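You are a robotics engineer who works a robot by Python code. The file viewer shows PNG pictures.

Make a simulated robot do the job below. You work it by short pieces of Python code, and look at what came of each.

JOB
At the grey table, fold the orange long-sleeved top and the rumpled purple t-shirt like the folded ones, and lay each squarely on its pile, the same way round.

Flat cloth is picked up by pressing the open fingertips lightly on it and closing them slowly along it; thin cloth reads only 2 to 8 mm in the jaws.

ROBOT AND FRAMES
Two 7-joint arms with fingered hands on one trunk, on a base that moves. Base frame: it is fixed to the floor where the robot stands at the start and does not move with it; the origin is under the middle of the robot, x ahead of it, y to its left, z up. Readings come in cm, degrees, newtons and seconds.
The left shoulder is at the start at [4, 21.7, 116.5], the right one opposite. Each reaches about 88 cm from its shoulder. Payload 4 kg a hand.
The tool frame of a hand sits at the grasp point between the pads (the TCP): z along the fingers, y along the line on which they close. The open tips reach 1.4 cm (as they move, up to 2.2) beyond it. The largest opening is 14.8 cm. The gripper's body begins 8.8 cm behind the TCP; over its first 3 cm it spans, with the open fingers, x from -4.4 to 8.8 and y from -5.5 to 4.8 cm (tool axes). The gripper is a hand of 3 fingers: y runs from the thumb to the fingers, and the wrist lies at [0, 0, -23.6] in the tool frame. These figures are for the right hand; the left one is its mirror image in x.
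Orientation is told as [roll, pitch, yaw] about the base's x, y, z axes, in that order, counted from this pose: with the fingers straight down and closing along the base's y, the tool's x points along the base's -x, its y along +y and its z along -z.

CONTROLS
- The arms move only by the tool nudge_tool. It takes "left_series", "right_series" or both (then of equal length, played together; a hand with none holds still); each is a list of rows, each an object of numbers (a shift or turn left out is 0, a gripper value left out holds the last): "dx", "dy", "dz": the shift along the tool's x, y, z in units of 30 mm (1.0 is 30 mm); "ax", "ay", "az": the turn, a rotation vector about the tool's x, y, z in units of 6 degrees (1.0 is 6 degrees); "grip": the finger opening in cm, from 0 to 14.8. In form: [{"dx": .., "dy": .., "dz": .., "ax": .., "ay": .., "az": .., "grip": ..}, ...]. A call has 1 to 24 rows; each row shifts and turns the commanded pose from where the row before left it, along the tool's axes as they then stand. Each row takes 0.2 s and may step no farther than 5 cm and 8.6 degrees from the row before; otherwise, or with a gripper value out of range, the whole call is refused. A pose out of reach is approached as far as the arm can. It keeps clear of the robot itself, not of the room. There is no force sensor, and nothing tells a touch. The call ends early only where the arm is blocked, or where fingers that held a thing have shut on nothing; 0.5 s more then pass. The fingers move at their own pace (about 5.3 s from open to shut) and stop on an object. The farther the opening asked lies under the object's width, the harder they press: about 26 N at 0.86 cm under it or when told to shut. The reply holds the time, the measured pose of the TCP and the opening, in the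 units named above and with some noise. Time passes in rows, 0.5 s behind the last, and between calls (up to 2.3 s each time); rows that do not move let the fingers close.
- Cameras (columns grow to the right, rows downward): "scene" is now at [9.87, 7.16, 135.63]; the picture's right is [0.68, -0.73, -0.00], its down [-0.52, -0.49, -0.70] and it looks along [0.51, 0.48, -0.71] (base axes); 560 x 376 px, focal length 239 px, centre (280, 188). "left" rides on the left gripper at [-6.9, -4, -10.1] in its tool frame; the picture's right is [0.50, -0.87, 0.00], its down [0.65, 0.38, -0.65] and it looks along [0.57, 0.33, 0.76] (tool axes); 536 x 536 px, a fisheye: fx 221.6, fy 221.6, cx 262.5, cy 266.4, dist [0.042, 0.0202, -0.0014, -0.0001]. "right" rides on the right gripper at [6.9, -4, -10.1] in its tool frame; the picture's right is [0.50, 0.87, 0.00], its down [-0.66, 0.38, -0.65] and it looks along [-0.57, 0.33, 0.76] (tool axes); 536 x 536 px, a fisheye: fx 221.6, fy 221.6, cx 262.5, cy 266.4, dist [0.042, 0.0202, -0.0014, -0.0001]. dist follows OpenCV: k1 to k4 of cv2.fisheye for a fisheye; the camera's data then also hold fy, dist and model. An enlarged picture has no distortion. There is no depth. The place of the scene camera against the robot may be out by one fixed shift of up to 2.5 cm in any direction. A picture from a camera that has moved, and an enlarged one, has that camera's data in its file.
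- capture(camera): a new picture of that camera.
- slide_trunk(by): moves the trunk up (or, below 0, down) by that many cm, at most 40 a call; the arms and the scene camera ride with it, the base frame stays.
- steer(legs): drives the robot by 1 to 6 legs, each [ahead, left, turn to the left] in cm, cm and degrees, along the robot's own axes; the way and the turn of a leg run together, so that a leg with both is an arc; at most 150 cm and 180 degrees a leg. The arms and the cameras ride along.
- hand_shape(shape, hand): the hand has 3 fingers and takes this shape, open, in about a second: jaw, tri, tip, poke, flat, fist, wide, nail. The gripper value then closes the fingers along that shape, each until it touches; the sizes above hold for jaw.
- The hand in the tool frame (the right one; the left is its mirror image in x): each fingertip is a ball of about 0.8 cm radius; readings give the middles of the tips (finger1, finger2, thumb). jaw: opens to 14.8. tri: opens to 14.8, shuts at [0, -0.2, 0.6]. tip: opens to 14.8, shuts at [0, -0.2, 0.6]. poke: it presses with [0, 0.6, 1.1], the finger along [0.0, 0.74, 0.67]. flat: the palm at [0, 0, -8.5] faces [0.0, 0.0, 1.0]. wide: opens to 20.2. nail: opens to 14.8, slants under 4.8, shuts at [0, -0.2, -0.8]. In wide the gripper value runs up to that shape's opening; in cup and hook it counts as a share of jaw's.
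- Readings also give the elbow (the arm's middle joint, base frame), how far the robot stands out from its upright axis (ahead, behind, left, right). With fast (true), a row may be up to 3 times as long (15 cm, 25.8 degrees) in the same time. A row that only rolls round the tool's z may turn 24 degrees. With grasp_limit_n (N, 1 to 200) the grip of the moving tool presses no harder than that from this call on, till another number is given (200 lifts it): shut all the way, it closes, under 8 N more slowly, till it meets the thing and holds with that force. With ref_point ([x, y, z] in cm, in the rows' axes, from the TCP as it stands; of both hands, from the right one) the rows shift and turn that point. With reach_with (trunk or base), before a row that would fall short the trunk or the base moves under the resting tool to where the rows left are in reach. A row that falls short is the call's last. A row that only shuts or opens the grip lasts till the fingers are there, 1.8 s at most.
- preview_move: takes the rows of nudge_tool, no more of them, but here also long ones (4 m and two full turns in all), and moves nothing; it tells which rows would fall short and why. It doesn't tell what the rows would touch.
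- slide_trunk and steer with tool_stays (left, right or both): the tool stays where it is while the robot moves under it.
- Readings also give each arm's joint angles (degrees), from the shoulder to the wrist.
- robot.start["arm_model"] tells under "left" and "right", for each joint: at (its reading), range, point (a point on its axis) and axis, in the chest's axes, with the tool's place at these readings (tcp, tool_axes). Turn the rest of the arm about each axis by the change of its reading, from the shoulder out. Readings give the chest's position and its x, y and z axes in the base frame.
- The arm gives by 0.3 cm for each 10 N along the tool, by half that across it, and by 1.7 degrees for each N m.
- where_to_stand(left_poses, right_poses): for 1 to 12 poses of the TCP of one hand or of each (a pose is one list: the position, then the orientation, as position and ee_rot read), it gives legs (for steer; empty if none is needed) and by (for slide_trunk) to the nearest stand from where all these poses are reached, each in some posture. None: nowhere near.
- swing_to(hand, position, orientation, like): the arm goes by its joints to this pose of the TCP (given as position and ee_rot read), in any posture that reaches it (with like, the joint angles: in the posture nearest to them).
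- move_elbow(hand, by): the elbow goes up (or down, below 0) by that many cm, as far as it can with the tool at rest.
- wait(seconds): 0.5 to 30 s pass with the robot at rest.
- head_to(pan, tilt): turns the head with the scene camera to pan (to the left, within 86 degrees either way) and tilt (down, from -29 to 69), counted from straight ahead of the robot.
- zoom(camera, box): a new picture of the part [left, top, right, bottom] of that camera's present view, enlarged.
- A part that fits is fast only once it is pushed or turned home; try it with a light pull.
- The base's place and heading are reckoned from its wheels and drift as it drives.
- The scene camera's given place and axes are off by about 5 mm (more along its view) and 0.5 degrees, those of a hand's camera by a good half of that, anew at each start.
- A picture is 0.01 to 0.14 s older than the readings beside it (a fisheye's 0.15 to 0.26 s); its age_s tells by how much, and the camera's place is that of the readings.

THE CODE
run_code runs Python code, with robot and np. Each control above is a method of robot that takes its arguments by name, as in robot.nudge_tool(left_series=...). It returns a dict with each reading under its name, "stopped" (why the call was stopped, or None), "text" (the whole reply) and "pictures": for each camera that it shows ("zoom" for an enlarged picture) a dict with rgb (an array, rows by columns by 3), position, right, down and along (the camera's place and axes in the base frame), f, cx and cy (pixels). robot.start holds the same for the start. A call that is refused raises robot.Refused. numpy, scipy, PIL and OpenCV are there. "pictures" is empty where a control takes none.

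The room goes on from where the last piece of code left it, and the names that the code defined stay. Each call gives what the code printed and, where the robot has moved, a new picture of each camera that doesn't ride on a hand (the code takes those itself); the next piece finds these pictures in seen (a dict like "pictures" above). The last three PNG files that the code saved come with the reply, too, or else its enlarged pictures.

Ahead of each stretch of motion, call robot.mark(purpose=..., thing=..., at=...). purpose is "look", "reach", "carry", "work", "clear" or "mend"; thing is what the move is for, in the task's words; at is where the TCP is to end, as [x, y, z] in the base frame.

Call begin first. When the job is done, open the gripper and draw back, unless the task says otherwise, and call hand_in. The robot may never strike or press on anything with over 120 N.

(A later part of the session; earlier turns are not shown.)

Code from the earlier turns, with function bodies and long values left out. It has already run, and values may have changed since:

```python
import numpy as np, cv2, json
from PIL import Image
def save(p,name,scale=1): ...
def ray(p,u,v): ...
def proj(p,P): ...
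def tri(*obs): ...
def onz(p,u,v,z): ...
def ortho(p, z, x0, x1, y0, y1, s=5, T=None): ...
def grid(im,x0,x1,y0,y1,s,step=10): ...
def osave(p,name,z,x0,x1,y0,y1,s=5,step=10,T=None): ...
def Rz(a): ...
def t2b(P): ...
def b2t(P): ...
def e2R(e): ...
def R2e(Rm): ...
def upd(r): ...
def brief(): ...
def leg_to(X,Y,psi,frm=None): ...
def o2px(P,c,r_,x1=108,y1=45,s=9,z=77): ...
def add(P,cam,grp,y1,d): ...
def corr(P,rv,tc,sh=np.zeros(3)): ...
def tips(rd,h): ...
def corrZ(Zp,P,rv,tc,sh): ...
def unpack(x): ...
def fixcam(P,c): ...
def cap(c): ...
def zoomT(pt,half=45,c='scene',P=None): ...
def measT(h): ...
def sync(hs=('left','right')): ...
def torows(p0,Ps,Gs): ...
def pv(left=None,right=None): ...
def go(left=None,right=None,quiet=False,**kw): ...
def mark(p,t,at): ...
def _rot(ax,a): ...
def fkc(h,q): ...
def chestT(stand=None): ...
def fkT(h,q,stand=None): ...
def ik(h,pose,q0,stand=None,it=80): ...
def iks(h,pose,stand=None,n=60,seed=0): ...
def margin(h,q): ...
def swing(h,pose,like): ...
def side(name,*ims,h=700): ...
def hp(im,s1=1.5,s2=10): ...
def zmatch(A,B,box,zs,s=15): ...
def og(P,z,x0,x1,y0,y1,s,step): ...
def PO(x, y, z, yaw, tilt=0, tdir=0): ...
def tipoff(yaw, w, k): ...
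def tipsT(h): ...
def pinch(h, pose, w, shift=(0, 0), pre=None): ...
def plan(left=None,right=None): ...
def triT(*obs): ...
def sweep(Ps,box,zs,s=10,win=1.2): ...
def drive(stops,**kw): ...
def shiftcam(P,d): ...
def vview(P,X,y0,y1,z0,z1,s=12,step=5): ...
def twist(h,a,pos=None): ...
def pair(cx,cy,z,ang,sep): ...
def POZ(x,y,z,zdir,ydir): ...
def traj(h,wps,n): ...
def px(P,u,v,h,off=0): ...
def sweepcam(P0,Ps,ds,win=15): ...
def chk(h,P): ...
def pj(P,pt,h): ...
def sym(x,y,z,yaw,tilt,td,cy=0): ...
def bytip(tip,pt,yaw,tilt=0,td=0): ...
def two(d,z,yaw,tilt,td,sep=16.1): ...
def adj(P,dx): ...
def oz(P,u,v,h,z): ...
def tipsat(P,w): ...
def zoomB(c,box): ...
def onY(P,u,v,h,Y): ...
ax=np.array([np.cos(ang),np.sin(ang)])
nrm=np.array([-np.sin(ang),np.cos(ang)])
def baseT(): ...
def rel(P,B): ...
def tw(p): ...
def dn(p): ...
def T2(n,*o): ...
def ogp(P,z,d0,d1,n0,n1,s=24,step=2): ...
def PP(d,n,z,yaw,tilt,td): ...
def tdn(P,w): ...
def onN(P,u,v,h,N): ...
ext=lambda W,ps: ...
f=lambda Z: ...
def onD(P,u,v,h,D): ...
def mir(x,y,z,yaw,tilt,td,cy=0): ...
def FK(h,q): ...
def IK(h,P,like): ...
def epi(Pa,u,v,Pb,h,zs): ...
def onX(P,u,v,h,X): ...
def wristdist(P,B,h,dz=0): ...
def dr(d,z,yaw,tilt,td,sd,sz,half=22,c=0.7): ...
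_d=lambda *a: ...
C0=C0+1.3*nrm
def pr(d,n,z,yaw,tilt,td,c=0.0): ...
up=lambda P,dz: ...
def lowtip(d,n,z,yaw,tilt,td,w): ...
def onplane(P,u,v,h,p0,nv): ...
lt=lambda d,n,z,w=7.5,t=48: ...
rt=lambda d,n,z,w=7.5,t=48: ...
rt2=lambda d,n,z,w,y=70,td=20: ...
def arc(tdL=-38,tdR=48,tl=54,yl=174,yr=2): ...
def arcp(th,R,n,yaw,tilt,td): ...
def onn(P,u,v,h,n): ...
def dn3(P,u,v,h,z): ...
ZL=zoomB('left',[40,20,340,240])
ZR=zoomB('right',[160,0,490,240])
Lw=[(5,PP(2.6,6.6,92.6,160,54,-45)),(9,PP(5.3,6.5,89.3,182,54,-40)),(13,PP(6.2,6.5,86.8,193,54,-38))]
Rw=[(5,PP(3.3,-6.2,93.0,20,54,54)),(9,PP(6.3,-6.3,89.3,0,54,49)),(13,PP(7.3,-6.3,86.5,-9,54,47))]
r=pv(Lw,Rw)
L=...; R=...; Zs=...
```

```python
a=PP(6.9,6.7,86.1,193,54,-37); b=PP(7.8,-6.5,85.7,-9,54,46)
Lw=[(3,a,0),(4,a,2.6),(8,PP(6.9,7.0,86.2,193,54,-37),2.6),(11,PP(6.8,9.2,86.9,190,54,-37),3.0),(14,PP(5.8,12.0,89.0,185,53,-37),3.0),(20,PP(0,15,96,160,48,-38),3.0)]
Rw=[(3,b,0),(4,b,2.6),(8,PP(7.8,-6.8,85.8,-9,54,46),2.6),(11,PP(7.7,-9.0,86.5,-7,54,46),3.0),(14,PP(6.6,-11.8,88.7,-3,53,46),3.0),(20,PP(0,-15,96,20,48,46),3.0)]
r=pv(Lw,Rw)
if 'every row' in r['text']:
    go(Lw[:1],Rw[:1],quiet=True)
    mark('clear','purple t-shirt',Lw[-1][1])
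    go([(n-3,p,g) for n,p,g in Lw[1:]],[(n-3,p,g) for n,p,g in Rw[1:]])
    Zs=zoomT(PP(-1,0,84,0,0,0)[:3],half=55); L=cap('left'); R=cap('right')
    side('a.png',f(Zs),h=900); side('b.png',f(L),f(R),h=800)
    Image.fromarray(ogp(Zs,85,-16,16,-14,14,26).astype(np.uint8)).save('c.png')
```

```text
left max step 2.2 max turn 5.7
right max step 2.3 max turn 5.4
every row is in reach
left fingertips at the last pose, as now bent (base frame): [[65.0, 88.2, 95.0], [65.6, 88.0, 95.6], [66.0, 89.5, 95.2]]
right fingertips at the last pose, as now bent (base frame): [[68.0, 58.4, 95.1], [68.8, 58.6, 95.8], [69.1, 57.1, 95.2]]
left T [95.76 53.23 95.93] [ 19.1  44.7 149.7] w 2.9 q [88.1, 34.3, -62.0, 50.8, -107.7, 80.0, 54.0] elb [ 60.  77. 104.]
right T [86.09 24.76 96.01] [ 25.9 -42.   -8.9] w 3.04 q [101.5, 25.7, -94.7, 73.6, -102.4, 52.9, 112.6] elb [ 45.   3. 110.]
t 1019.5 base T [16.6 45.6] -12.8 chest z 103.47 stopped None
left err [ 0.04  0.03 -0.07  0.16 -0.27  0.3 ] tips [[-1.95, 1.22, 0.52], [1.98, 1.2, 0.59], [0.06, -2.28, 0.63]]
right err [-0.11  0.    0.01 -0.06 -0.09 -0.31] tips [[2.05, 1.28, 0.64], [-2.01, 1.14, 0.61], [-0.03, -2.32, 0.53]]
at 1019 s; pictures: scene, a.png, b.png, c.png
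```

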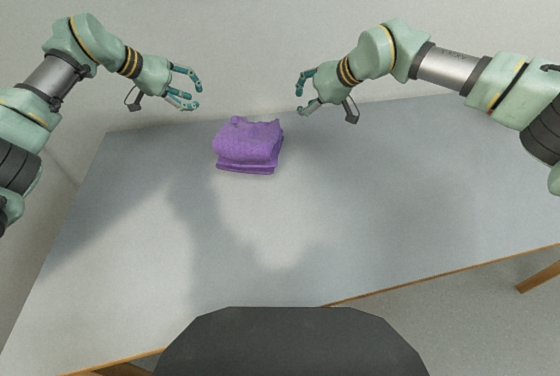

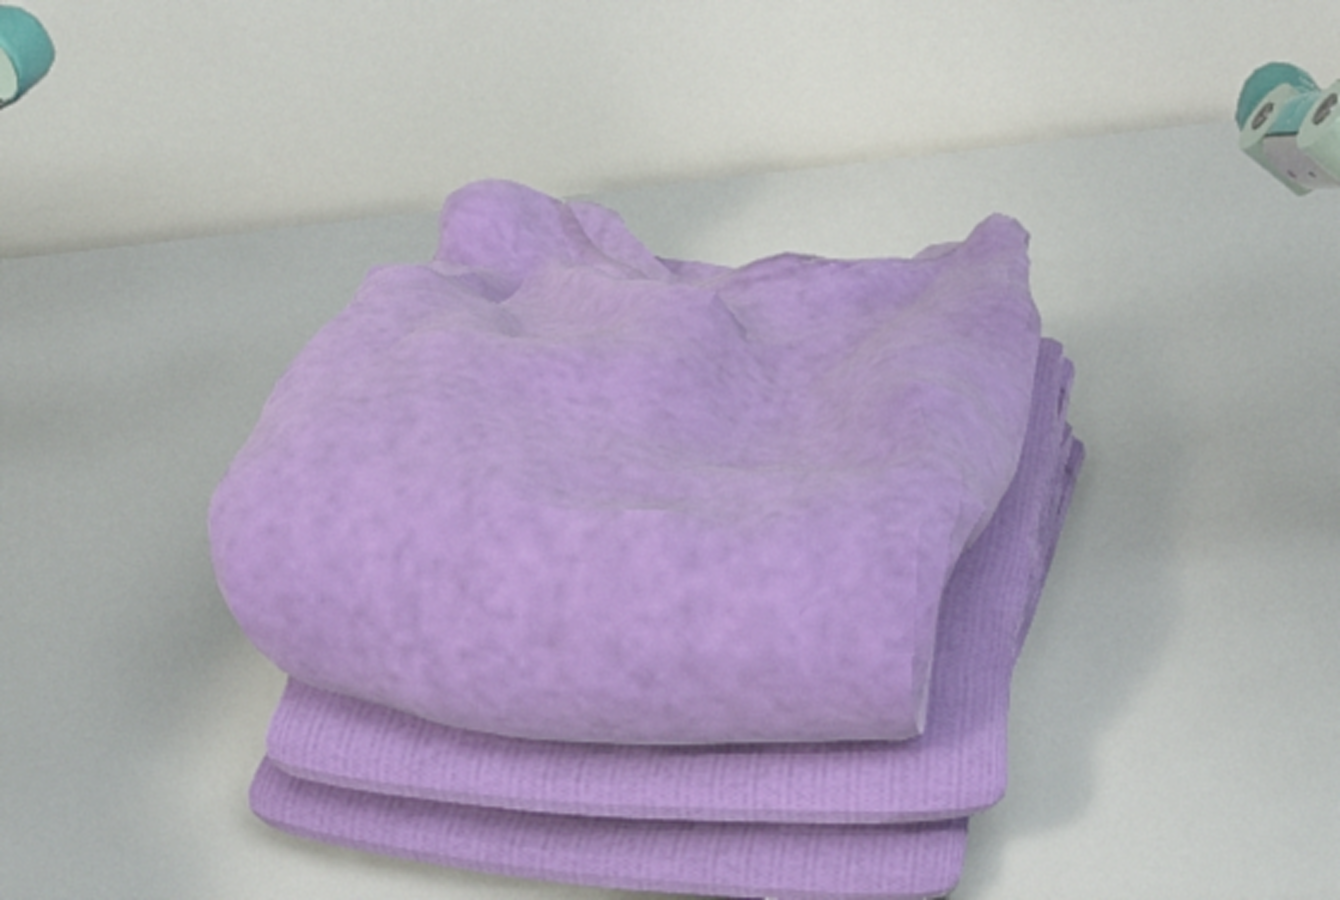

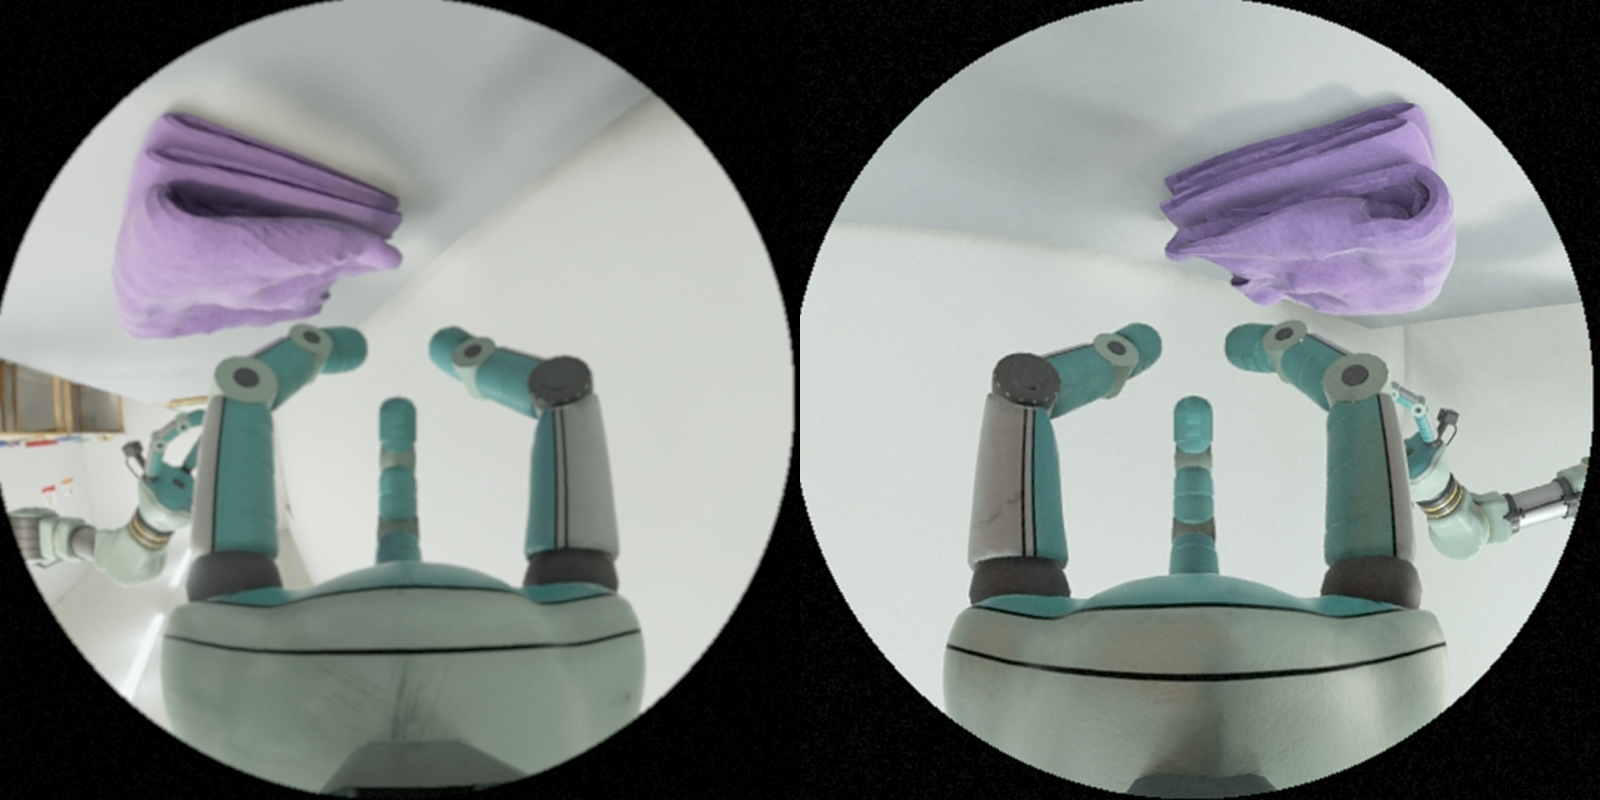

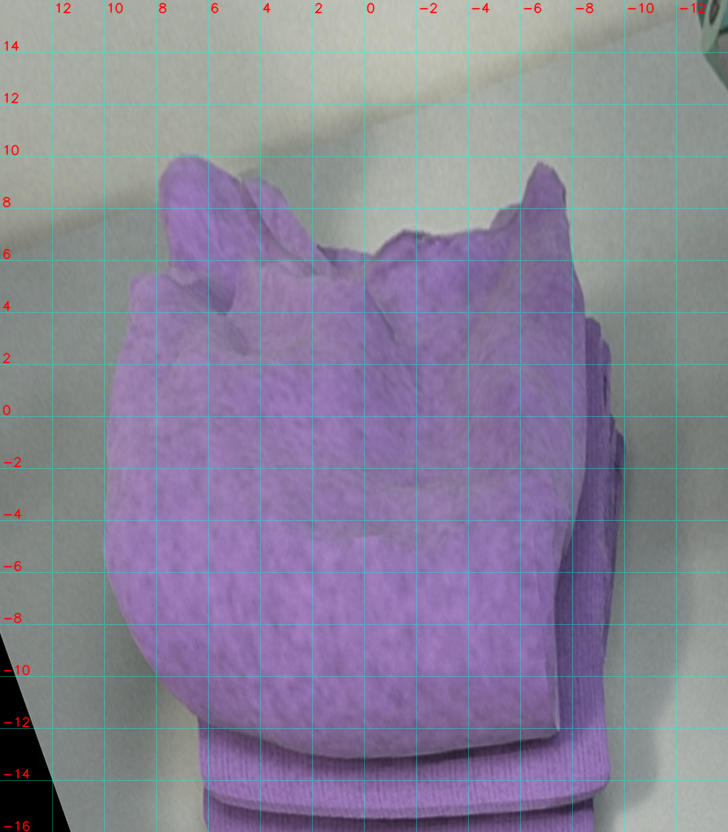

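```python
ZL=zoomT(PP(0,3,83,0,0,0)[:3],half=115,c='left'); ZR=zoomT(PP(0,-3,83,0,0,0)[:3],half=115,c='right')
side('a.png',f(ZL)[::-1,::-1],h=1000); side('b.png',f(ZR)[::-1,::-1],h=1000)
```

```text
at 1019 s; pictures: a.png, b.png
```

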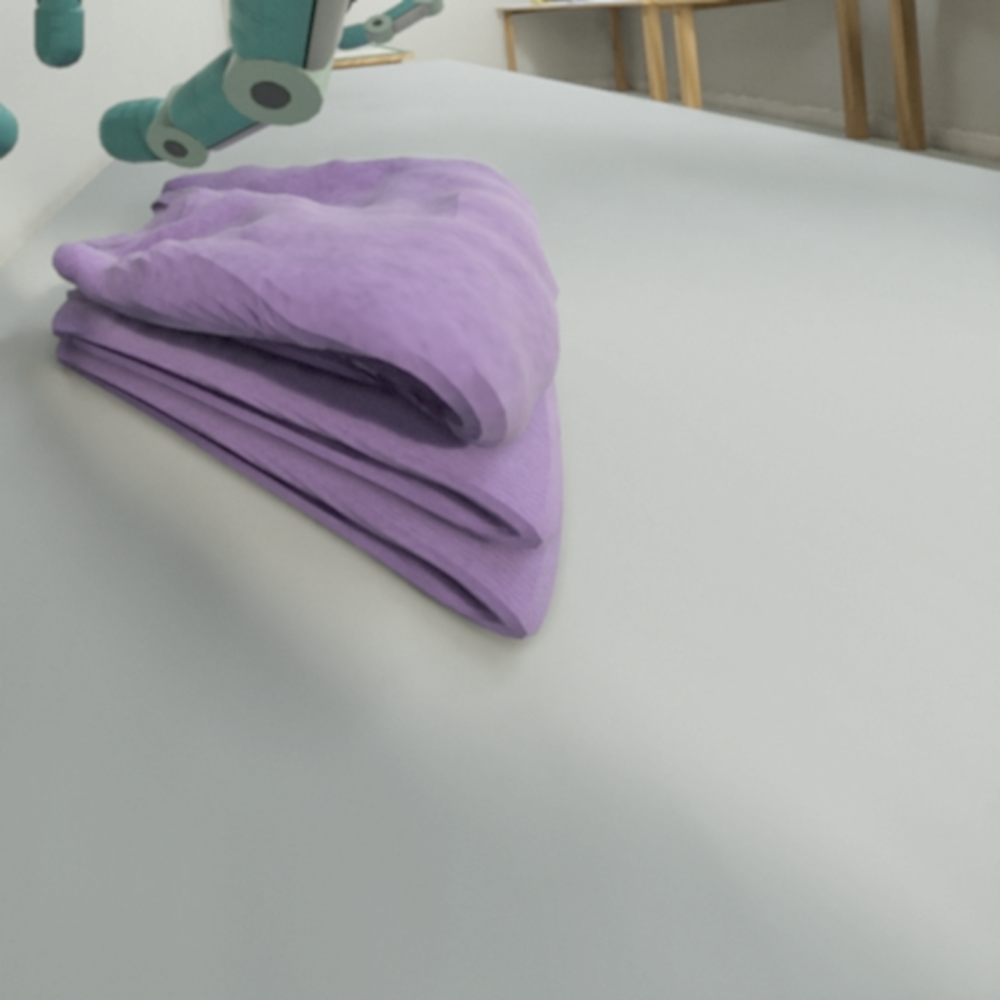

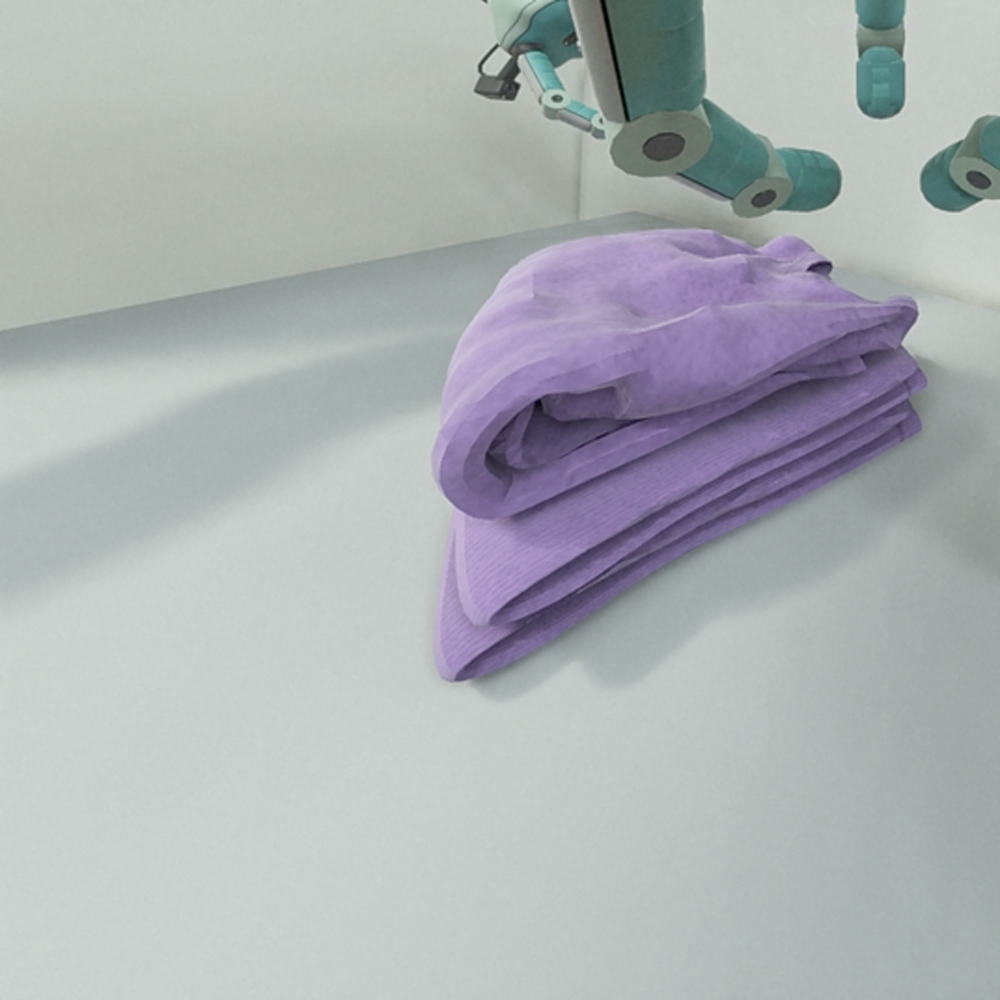

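```python
fl=lambda Z,u,v: px(Z,1000-u,1000-v,1000)
T2('crease',px(Zs,620,508,900),fl(ZL,457,205),fl(ZR,535,285))
T2('peak',px(Zs,718,296,900),fl(ZR,735,256))
T2('R ear',px(Zs,1010,216,900),fl(ZR,912,303),fl(ZL,168,183))
T2('L ear',px(Zs,480,185,900),fl(ZL,62,250),fl(ZR,790,238))
T2('R fold',px(Zs,920,730,900),fl(ZR,460,508))
T2('L fold',px(Zs,235,600,900),fl(ZL,495,425))
T2('pile R near',px(Zs,1000,805,900),fl(ZR,482,622))
T2('pile L near',px(Zs,270,760,900),fl(ZL,538,545))
# silhouette heights
def onn2(Z,u,v,n): return onn(Z,1000-u,1000-v,1000,n)
for n in (2,4,6): print(n,[onn2(ZR,u,v,n).tolist() for u,v in((540,250),(600,235),(690,229))])
for n in (-3,-5,-6.5): print(n,[onn2(ZL,u,v,n).tolist() for u,v in((490,168),(420,158),(330,162))])
for u,v in ((230,337),(380,360),(300,345),(110,305)): print('Ledge',[onn2(ZL,u,v,n).tolist() for n in (8,9,10)],[dn(oz(Zs,211,520,900,z)).tolist() for z in (84,85,86)])
```

```text
crease [83.3 41.2 87.9] d,n,z [-8.  -0.3 87.9] [0.51, 0.42, 0.46]
peak [91.3 37.8 87.9] d,n,z [ 0.7 -1.  87.9] [0.32, 0.32]
R ear [99.  29.3 84.6] d,n,z [10.7 -6.6 84.6] [0.49, 0.36, 0.36]
L ear [102.2  42.9  85.4] d,n,z [ 9.4  7.3 85.4] [0.4, 0.31, 0.24]
R fold [79.1 35.5 83.9] d,n,z [-10.1  -7.1  83.9] [0.38, 0.38]
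L fold [85.6 49.7 84.8] d,n,z [-8.5  8.5 84.8] [0.2, 0.2]
pile R near [79.2 33.8 81.4] d,n,z [-9.5 -8.6 81.4] [0.41, 0.41]
pile L near [84.7 49.5 80.9] d,n,z [-9.3  8.  80.9] [0.4, 0.4]
2 [[-7.9, 2.0, 89.3], [-5.4, 2.0, 89.6], [-0.8, 2.0, 89.2]]
4 [[-7.8, 4.0, 88.7], [-5.2, 4.0, 89.0], [-0.2, 4.0, 88.6]]
6 [[-7.7, 6.0, 88.1], [-4.9, 6.0, 88.5], [0.4, 6.0, 88.0]]
-3 [[-8.7, -3.0, 88.8], [-6.2, -3.0, 89.1], [-2.1, -3.0, 88.6]]
-5 [[-8.6, -5.0, 88.2], [-5.9, -5.0, 88.5], [-1.6, -5.0, 88.0]]
-6.5 [[-8.6, -6.5, 87.7], [-5.8, -6.5, 88.1], [-1.2, -6.5, 87.5]]
Ledge [[-0.5, 8.0, 84.3], [-1.0, 9.0, 85.1], [-1.6, 10.0, 85.9]] [[-4.8, 10.3, 84.0], [-6.2, 9.8, 85.0], [-7.5, 9.1, 86.0]]
Ledge [[-5.7, 8.0, 85.5], [-5.9, 9.0, 86.2], [-6.1, 10.0, 86.9]] [[-4.8, 10.3, 84.0], [-6.2, 9.8, 85.0], [-7.5, 9.1, 86.0]]
Ledge [[-3.2, 8.0, 85.0], [-3.6, 9.0, 85.8], [-4.0, 10.0, 86.6]] [[-4.8, 10.3, 84.0], [-6.2, 9.8, 85.0], [-7.5, 9.1, 86.0]]
Ledge [[6.0, 8.0, 83.7], [5.1, 9.0, 84.5], [4.1, 10.0, 85.4]] [[-4.8, 10.3, 84.0], [-6.2, 9.8, 85.0], [-7.5, 9.1, 86.0]]
at 1019 s; pictures: none, as the robot has not moved
```

```python
P=lambda z,d=-6.3,n=4.0: pr(d,n,z,182,30,-70)
Lw=[(9,PP(-5.5,6.0,93.0,178,34,-64),1.3),(13,P(90)[0],1.3),(19,P(87.0)[0],1.3)]
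Rw=[(9,PP(-5.5,-6.0,93.0,2,34,64),1.3),(13,P(90)[1],1.3),(19,P(87.0)[1],1.3)]
r=pv(Lw,Rw)
if 'every row' in r['text']:
    mark('work','purple t-shirt: press the fold flat',Lw[-1][1])
    go(Lw,Rw)
    Zs=zoomT(PP(-1,0,84,0,0,0)[:3],half=60); L=cap('left'); R=cap('right')
    side('a.png',f(Zs),h=900); side('b.png',f(L)[::-1,::-1],f(R)[::-1,::-1],h=800)
```

```text
left max step 1.7 max turn 4.9
right max step 1.7 max turn 4.3
every row is in reach
left fingertips at the last pose, as now bent (base frame): [[58.3, 74.9, 86.6], [62.2, 75.6, 87.3], [60.0, 78.3, 85.3]]
right fingertips at the last pose, as now bent (base frame): [[58.8, 69.8, 86.6], [62.7, 69.9, 87.2], [61.1, 66.8, 85.3]]
left T [86.37 44.79 87.  ] [ 29.1   9.  166. ] w 1.24 q [87.5, 24.8, -72.1, 50.3, -109.4, 98.2, 81.0] elb [ 62.  71. 103.]
right T [83.81 37.18 86.91] [ 28.9  -9.2 -23. ] w 1.33 q [97.1, 5.6, -97.4, 52.9, -90.1, 70.5, 122.1] elb [ 51.  15. 108.]
t 1023.8 base T [16.6 45.6] -12.8 chest z 103.52 stopped None
left err [0.11 0.01 0.   0.33 0.11 0.22] tips [[-1.16, 0.74, 0.66], [1.19, 0.69, 0.6], [-0.01, -1.37, 0.62]]
right err [ 0.09 -0.   -0.09  0.13 -0.31 -0.22] tips [[1.17, 0.73, 0.56], [-1.22, 0.73, 0.61], [-0.04, -1.42, 0.62]]
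at 1024 s; pictures: scene, a.png, b.png
```

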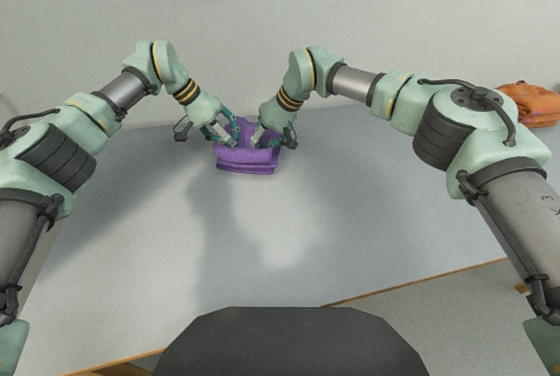

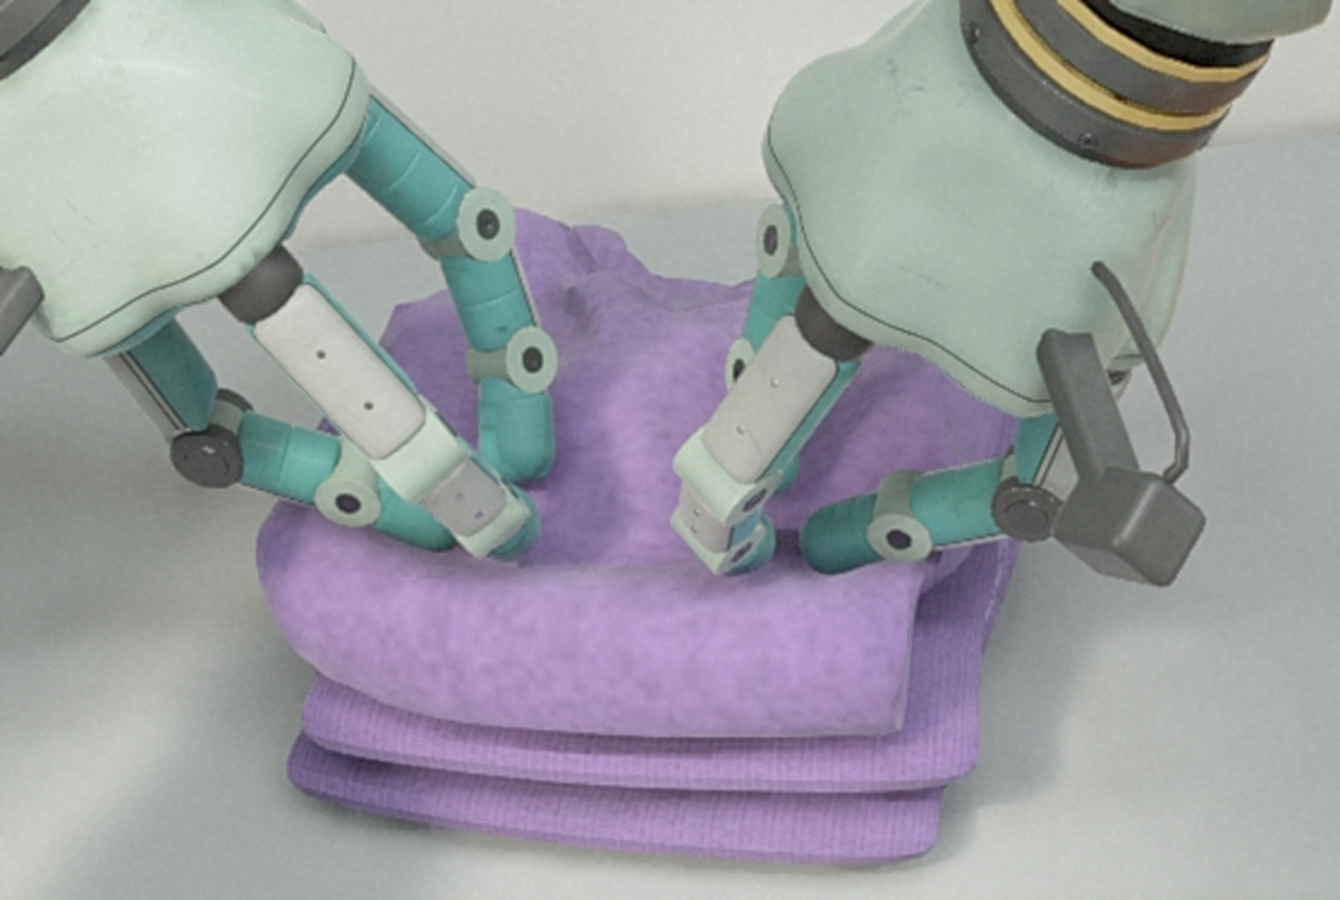

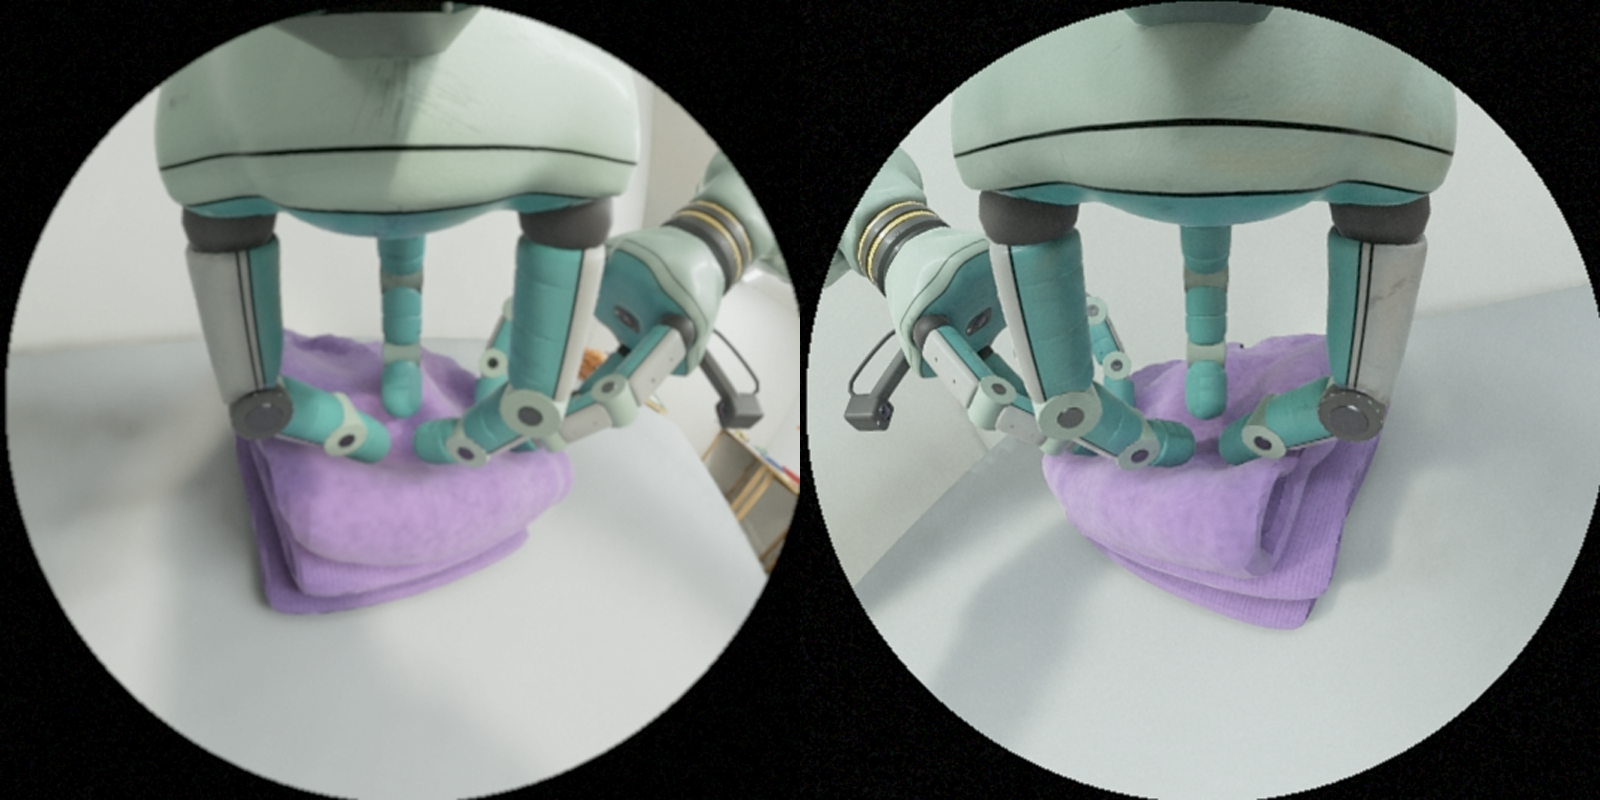

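```python
Lw=[(5,P(85.3,-6.9)[0],1.3),(7,P(85.3,-6.9)[0],1.3)]; Rw=[(5,P(85.3,-6.9)[1],1.3),(7,P(85.3,-6.9)[1],1.3)]
go(Lw,Rw)
Zs1=zoomT(PP(-1,0,84,0,0,0)[:3],half=60)
Lw=[(5,P(88.5,-6.7)[0],1.3),(9,P(92,-5,4.5)[0],1.3)]; Rw=[(5,P(88.5,-6.7)[1],1.3),(9,P(92,-5,4.5)[1],1.3)]
go(Lw,Rw)
Zs=zoomT(PP(-1,0,84,0,0,0)[:3],half=60); L=cap('left'); R=cap('right')
side('a.png',f(Zs1),f(Zs),h=600); side('b.png',f(L)[::-1,::-1],f(R)[::-1,::-1],h=800)
```

```text
left T [85.78 44.9  85.43] [ 29.    9.2 165.9] w 1.18 q [84.3, 26.0, -69.1, 53.8, -112.3, 97.6, 82.6] elb [ 62.  72. 101.]
right T [83.17 37.3  85.3 ] [ 28.9  -9.3 -22.9] w 1.18 q [95.7, 6.8, -97.9, 56.2, -91.3, 68.0, 125.0] elb [ 51.  14. 107.]
t 1026.7 base T [16.6 45.6] -12.8 chest z 103.64 stopped None
left err [ 0.09 -0.07  0.13  0.23  0.31  0.12] tips [[-1.16, 0.74, 0.66], [1.19, 0.69, 0.6], [0.09, -1.28, 0.53]]
right err [ 0.02 -0.08  0.    0.13 -0.41 -0.12] tips [[1.17, 0.73, 0.56], [-1.22, 0.73, 0.61], [-0.04, -1.42, 0.62]]
left T [87.74 44.82 91.86] [ 28.6   8.9 165.9] w 1.19 q [93.4, 20.2, -72.5, 38.7, -111.2, 105.3, 73.2] elb [ 62.  68. 107.]
right T [84.75 36.2  91.89] [ 28.9  -9.2 -23. ] w 1.26 q [101.0, 3.6, -96.7, 45.4, -87.8, 77.2, 115.0] elb [ 51.  16. 110.]
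t 1030.1 base T [16.6 45.6] -12.8 chest z 103.64 stopped None
left err [ 0.09 -0.02 -0.14 -0.17  0.01  0.12] tips [[-1.16, 0.74, 0.66], [1.19, 0.69, 0.6], [0.03, -1.41, 0.57]]
right err [-0.04 -0.1  -0.11  0.13 -0.31 -0.22] tips [[1.17, 0.73, 0.56], [-1.22, 0.73, 0.61], [-0.04, -1.42, 0.62]]
at 1030 s; pictures: scene, a.png, b.png
```

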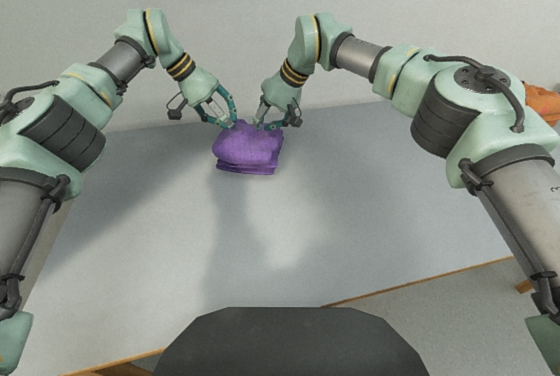

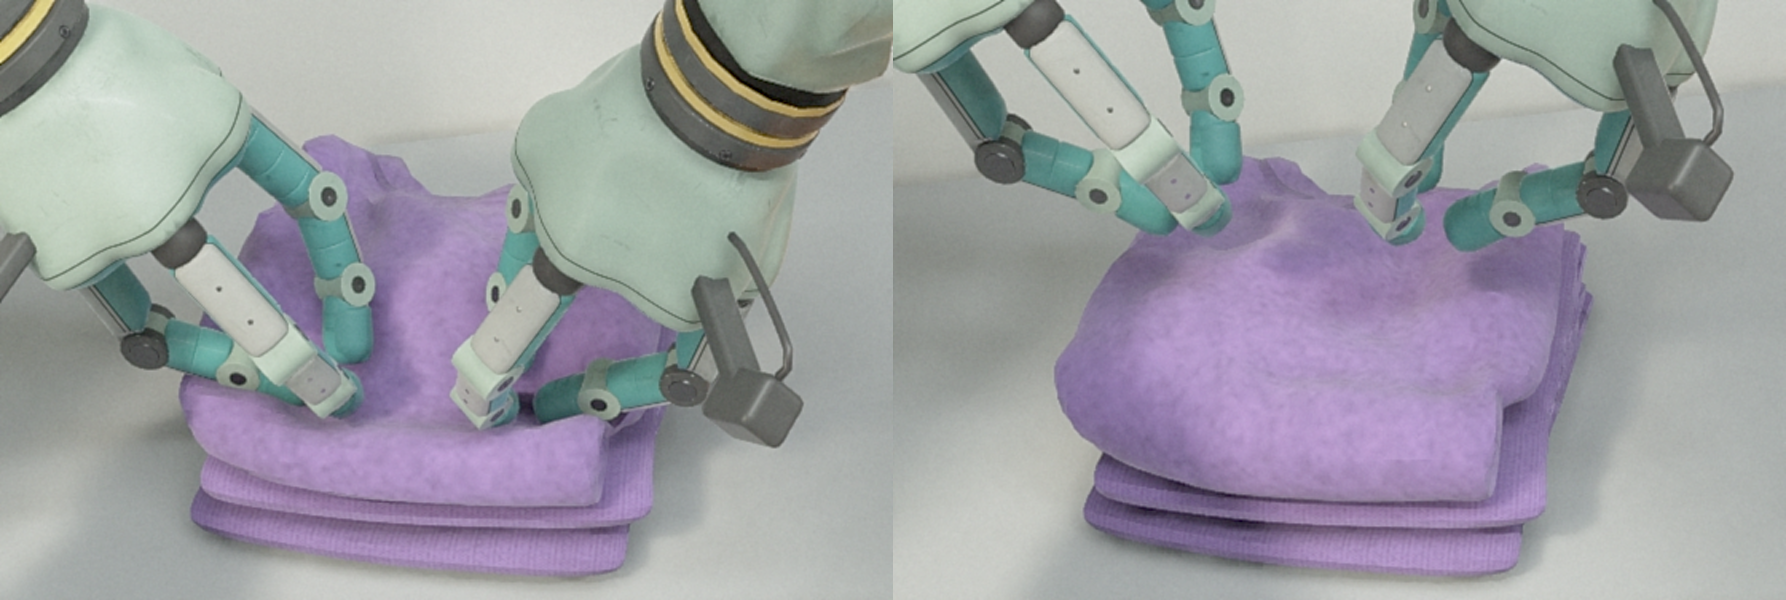

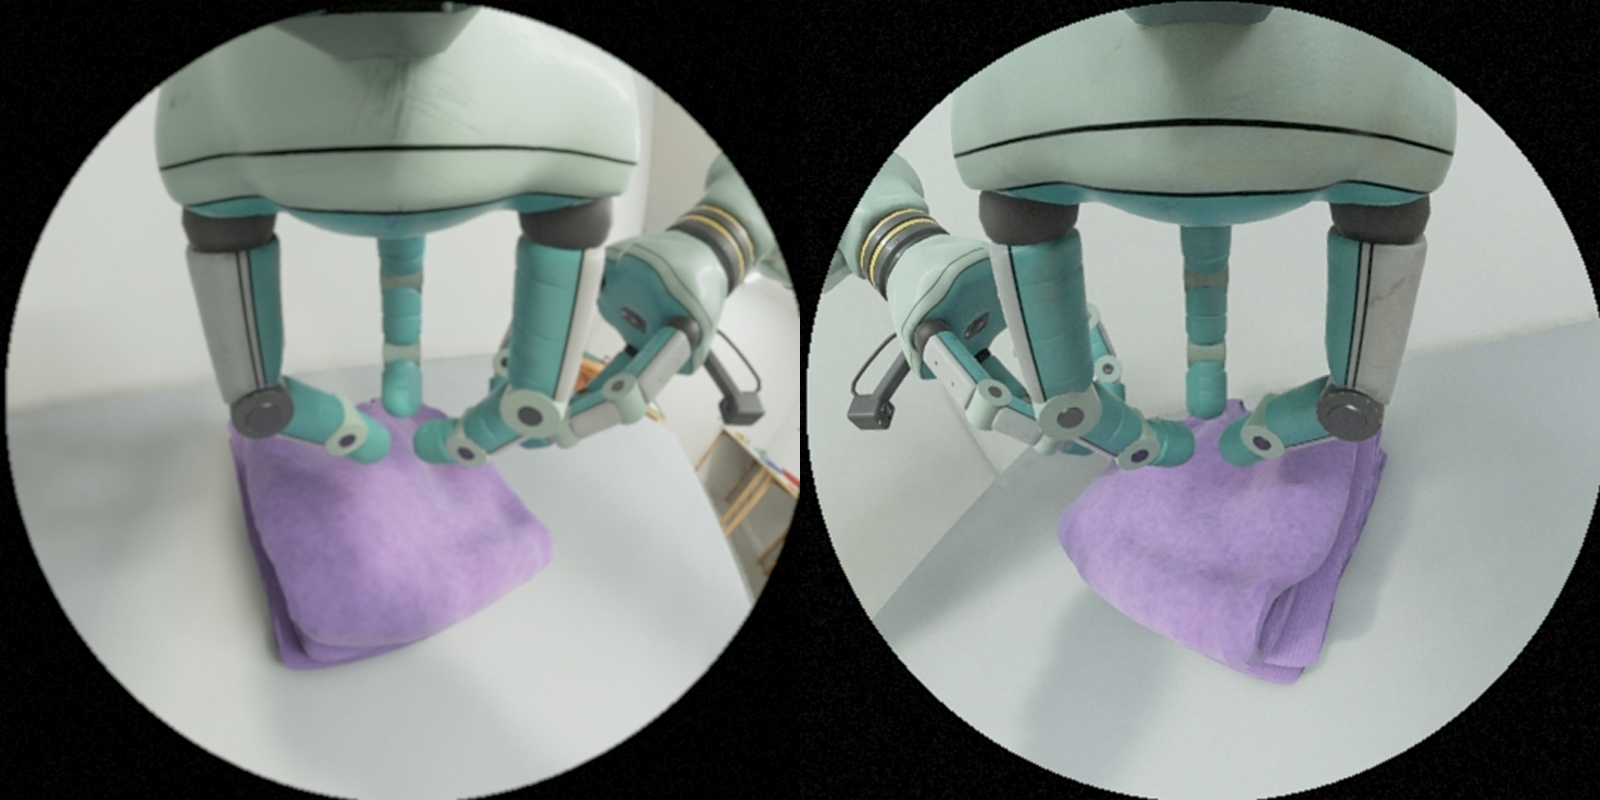

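```python
ZL=zoomT(PP(-5,2,85,0,0,0)[:3],half=125,c='left'); ZR=zoomT(PP(-5,-2,85,0,0,0)[:3],half=125,c='right')
Zs=zoomT(PP(-2,0,84,0,0,0)[:3],half=47)
side('a.png',f(Zs),h=900); side('b.png',f(ZL)[::-1,::-1],f(ZR)[::-1,::-1],h=900)
```

```text
at 1030 s; pictures: a.png, b.png
```

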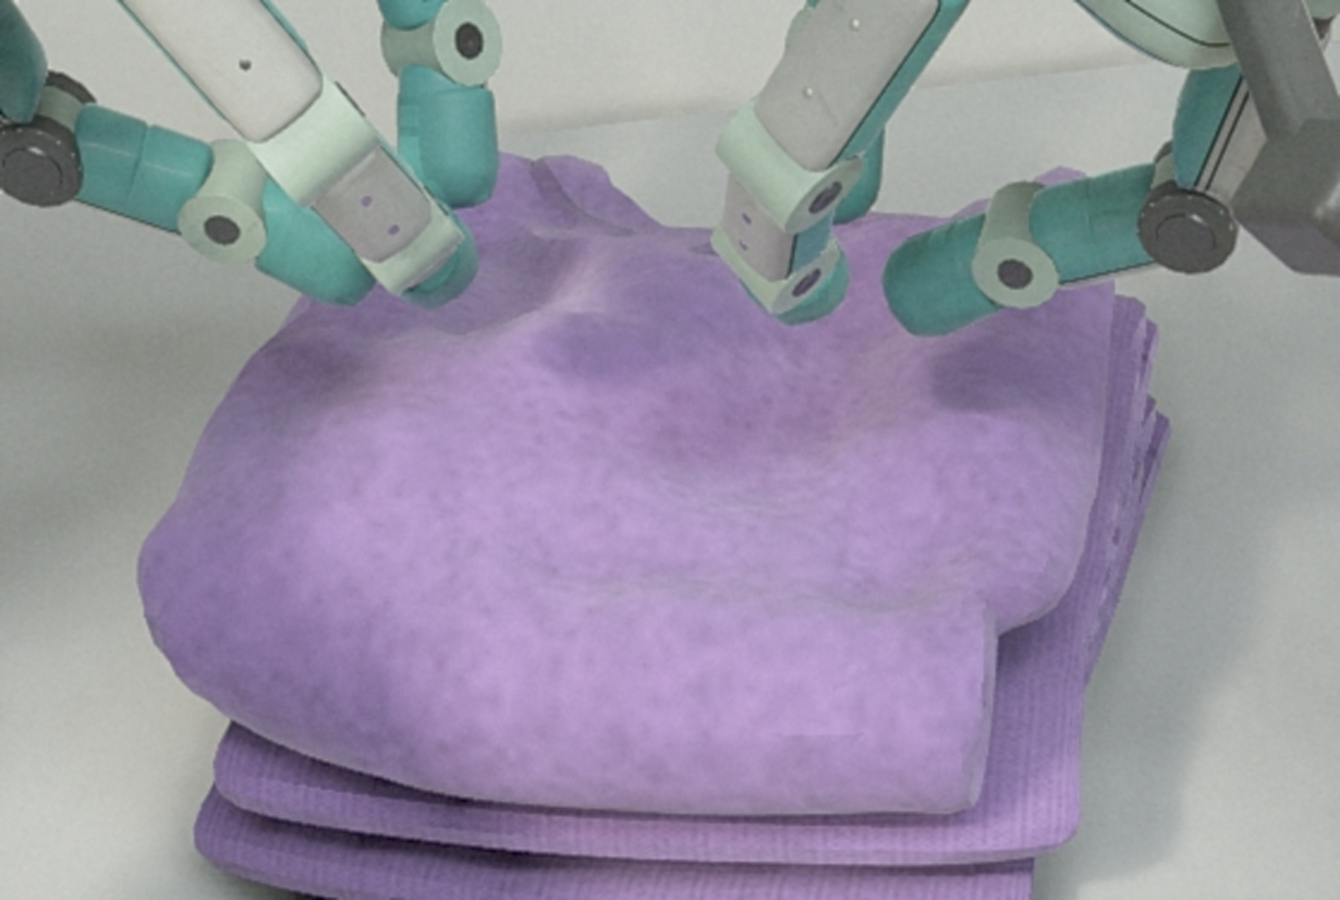

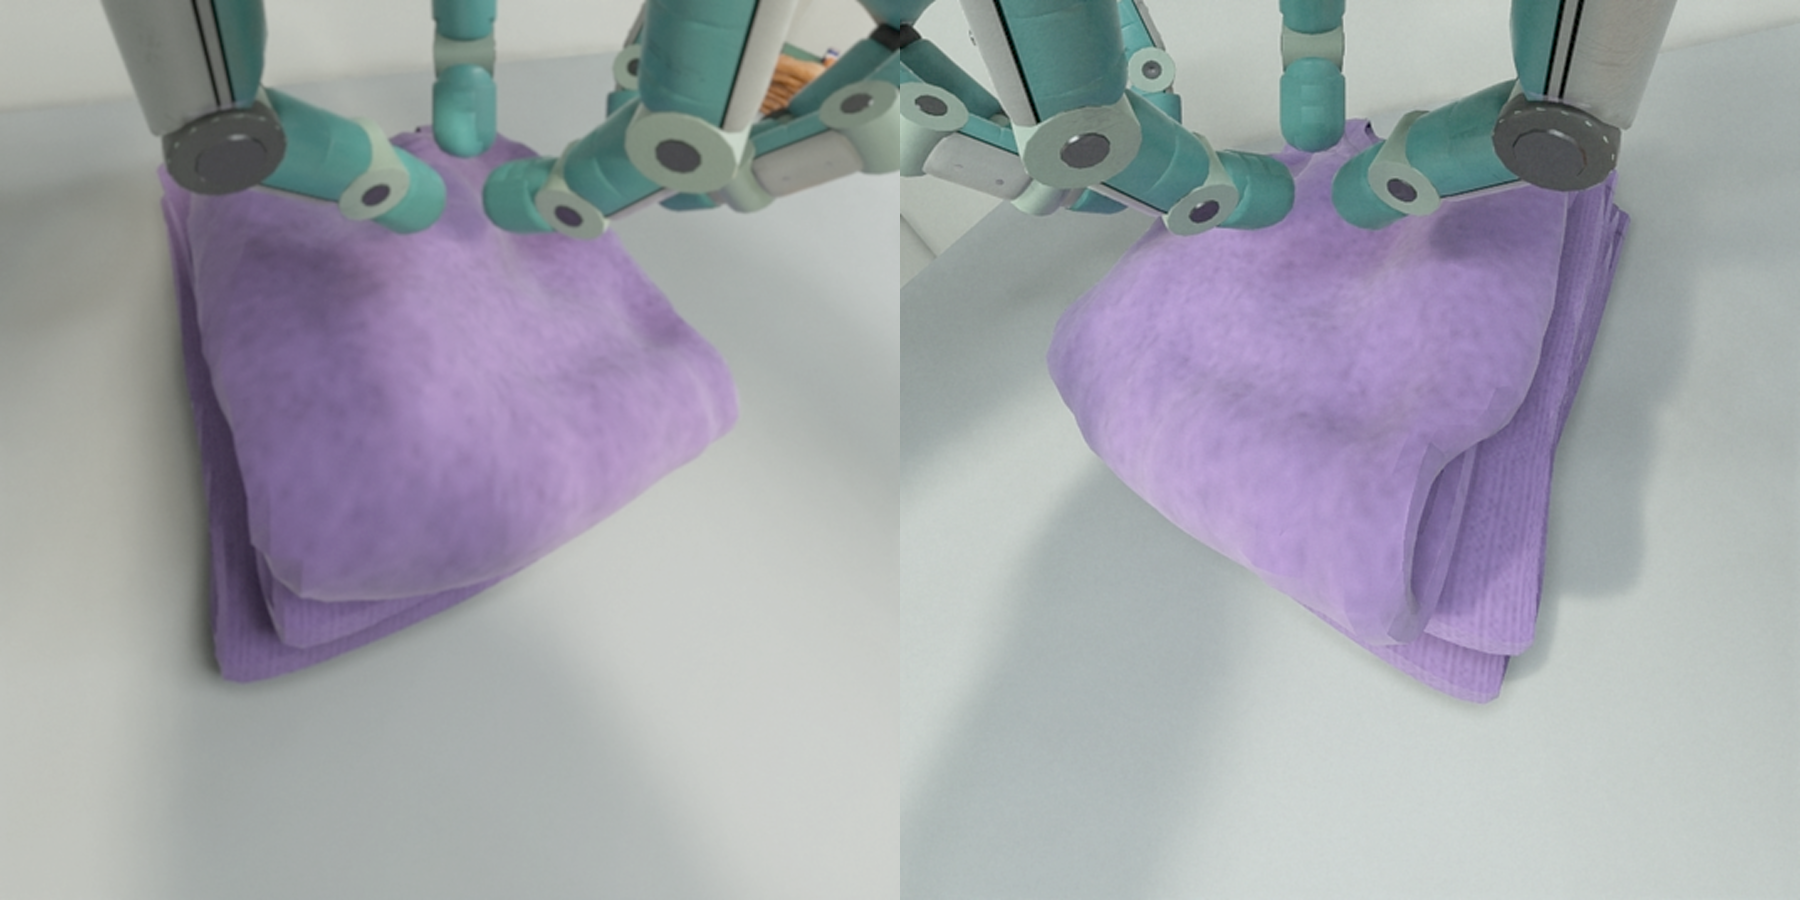

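```python
from scipy import ndimage as ndi
fP=lambda p: t2b(np.concatenate([C0+np.asarray(p)[...,0:1]*ax+np.asarray(p)[...,1:2]*nrm,np.asarray(p)[...,2:3]],-1))
def hmap(Ps,d0,d1,n0,n1,zs,s=12,win=14):
    sc=[]
    for z in zs:
        ims=[]
        for Pp in Ps:
            a=np.asarray(ortho(Pp,z,d0,d1,n0,n1,s,fP)).astype(float).mean(2)
            ims.append(ndi.gaussian_filter(a,1.0)-ndi.gaussian_filter(a,4))
        t=0;c=0
        for i in range(len(ims)):
            for j in range(i):
                g=lambda x:ndi.gaussian_filter(x,win)
                t=t+g(ims[i]*ims[j])/np.sqrt(g(ims[i]**2)*g(ims[j]**2)+1e-6); c+=1
        sc.append(t/c)
    sc=np.array(sc); return zs[sc.argmax(0)],sc.max(0)
zs=np.arange(82,90.1,0.15)
for pair in ([Zs,ZL],[Zs,ZR],[ZL,ZR]):
    H,Q=hmap(pair,-12,4,-9,9,zs,win=10)
    for i in range(12,H.shape[0],24): print('d=%5.1f'%(4-i/12),' '.join('%5.1f'%H[i,j] if Q[i,j]>0.4 else '  .  ' for j in range(12,H.shape[1],24)))
    print()
fl9=lambda Z,u,v: px(Z,900-u,900-v,900)
T2('R top',px(Zs,985,605,900),fl9(ZR,528,445),fl9(ZL,715,345))
```

```text
d=  3.0  88.8   .     .     .     .     .     .     .    89.2
d=  1.0  82.2   .     .     .     .     .     .    89.5  89.2
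d= -1.0  82.3   .     .     .     .     .     .     .     .  
d= -3.0   .     .     .     .     .     .     .     .     .  
d= -5.0   .     .     .     .     .     .     .     .     .  
d= -7.0   .     .     .     .     .     .     .     .     .  
d= -9.0   .     .     .     .     .     .     .     .     .  
d=-11.0   .     .     .     .     .     .     .     .     .  

d=  3.0   .     .     .     .    88.0   .     .     .     .  
d=  1.0   .     .     .     .     .     .     .     .     .  
d= -1.0  88.3   .     .     .     .     .     .     .    86.5
d= -3.0   .     .     .     .     .     .     .     .    86.4
d= -5.0   .     .     .     .     .     .     .     .    86.4
d= -7.0   .     .     .     .     .     .     .     .     .  
d= -9.0   .    82.8   .     .     .     .     .     .     .  
d=-11.0   .    82.8  82.6  82.5  82.5  82.5  82.5   .    86.8

d=  3.0   .     .     .     .     .     .     .     .     .  
d=  1.0   .     .     .     .    83.7   .    84.4   .     .  
d= -1.0   .     .     .     .     .     .     .     .     .  
d= -3.0   .     .     .     .     .     .     .     .     .  
d= -5.0   .     .     .     .     .     .     .     .     .  
d= -7.0  82.2   .     .     .     .     .     .     .     .  
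d= -9.0  82.9   .     .     .     .     .     .     .     .  
d=-11.0  82.9  83.7  85.2  86.5   .     .     .     .    83.1

R top [80.7 35.  86. ] d,n,z [-8.5 -7.  86. ] [0.25, 0.44, 0.23]
at 1030 s; pictures: none, as the robot has not moved
```

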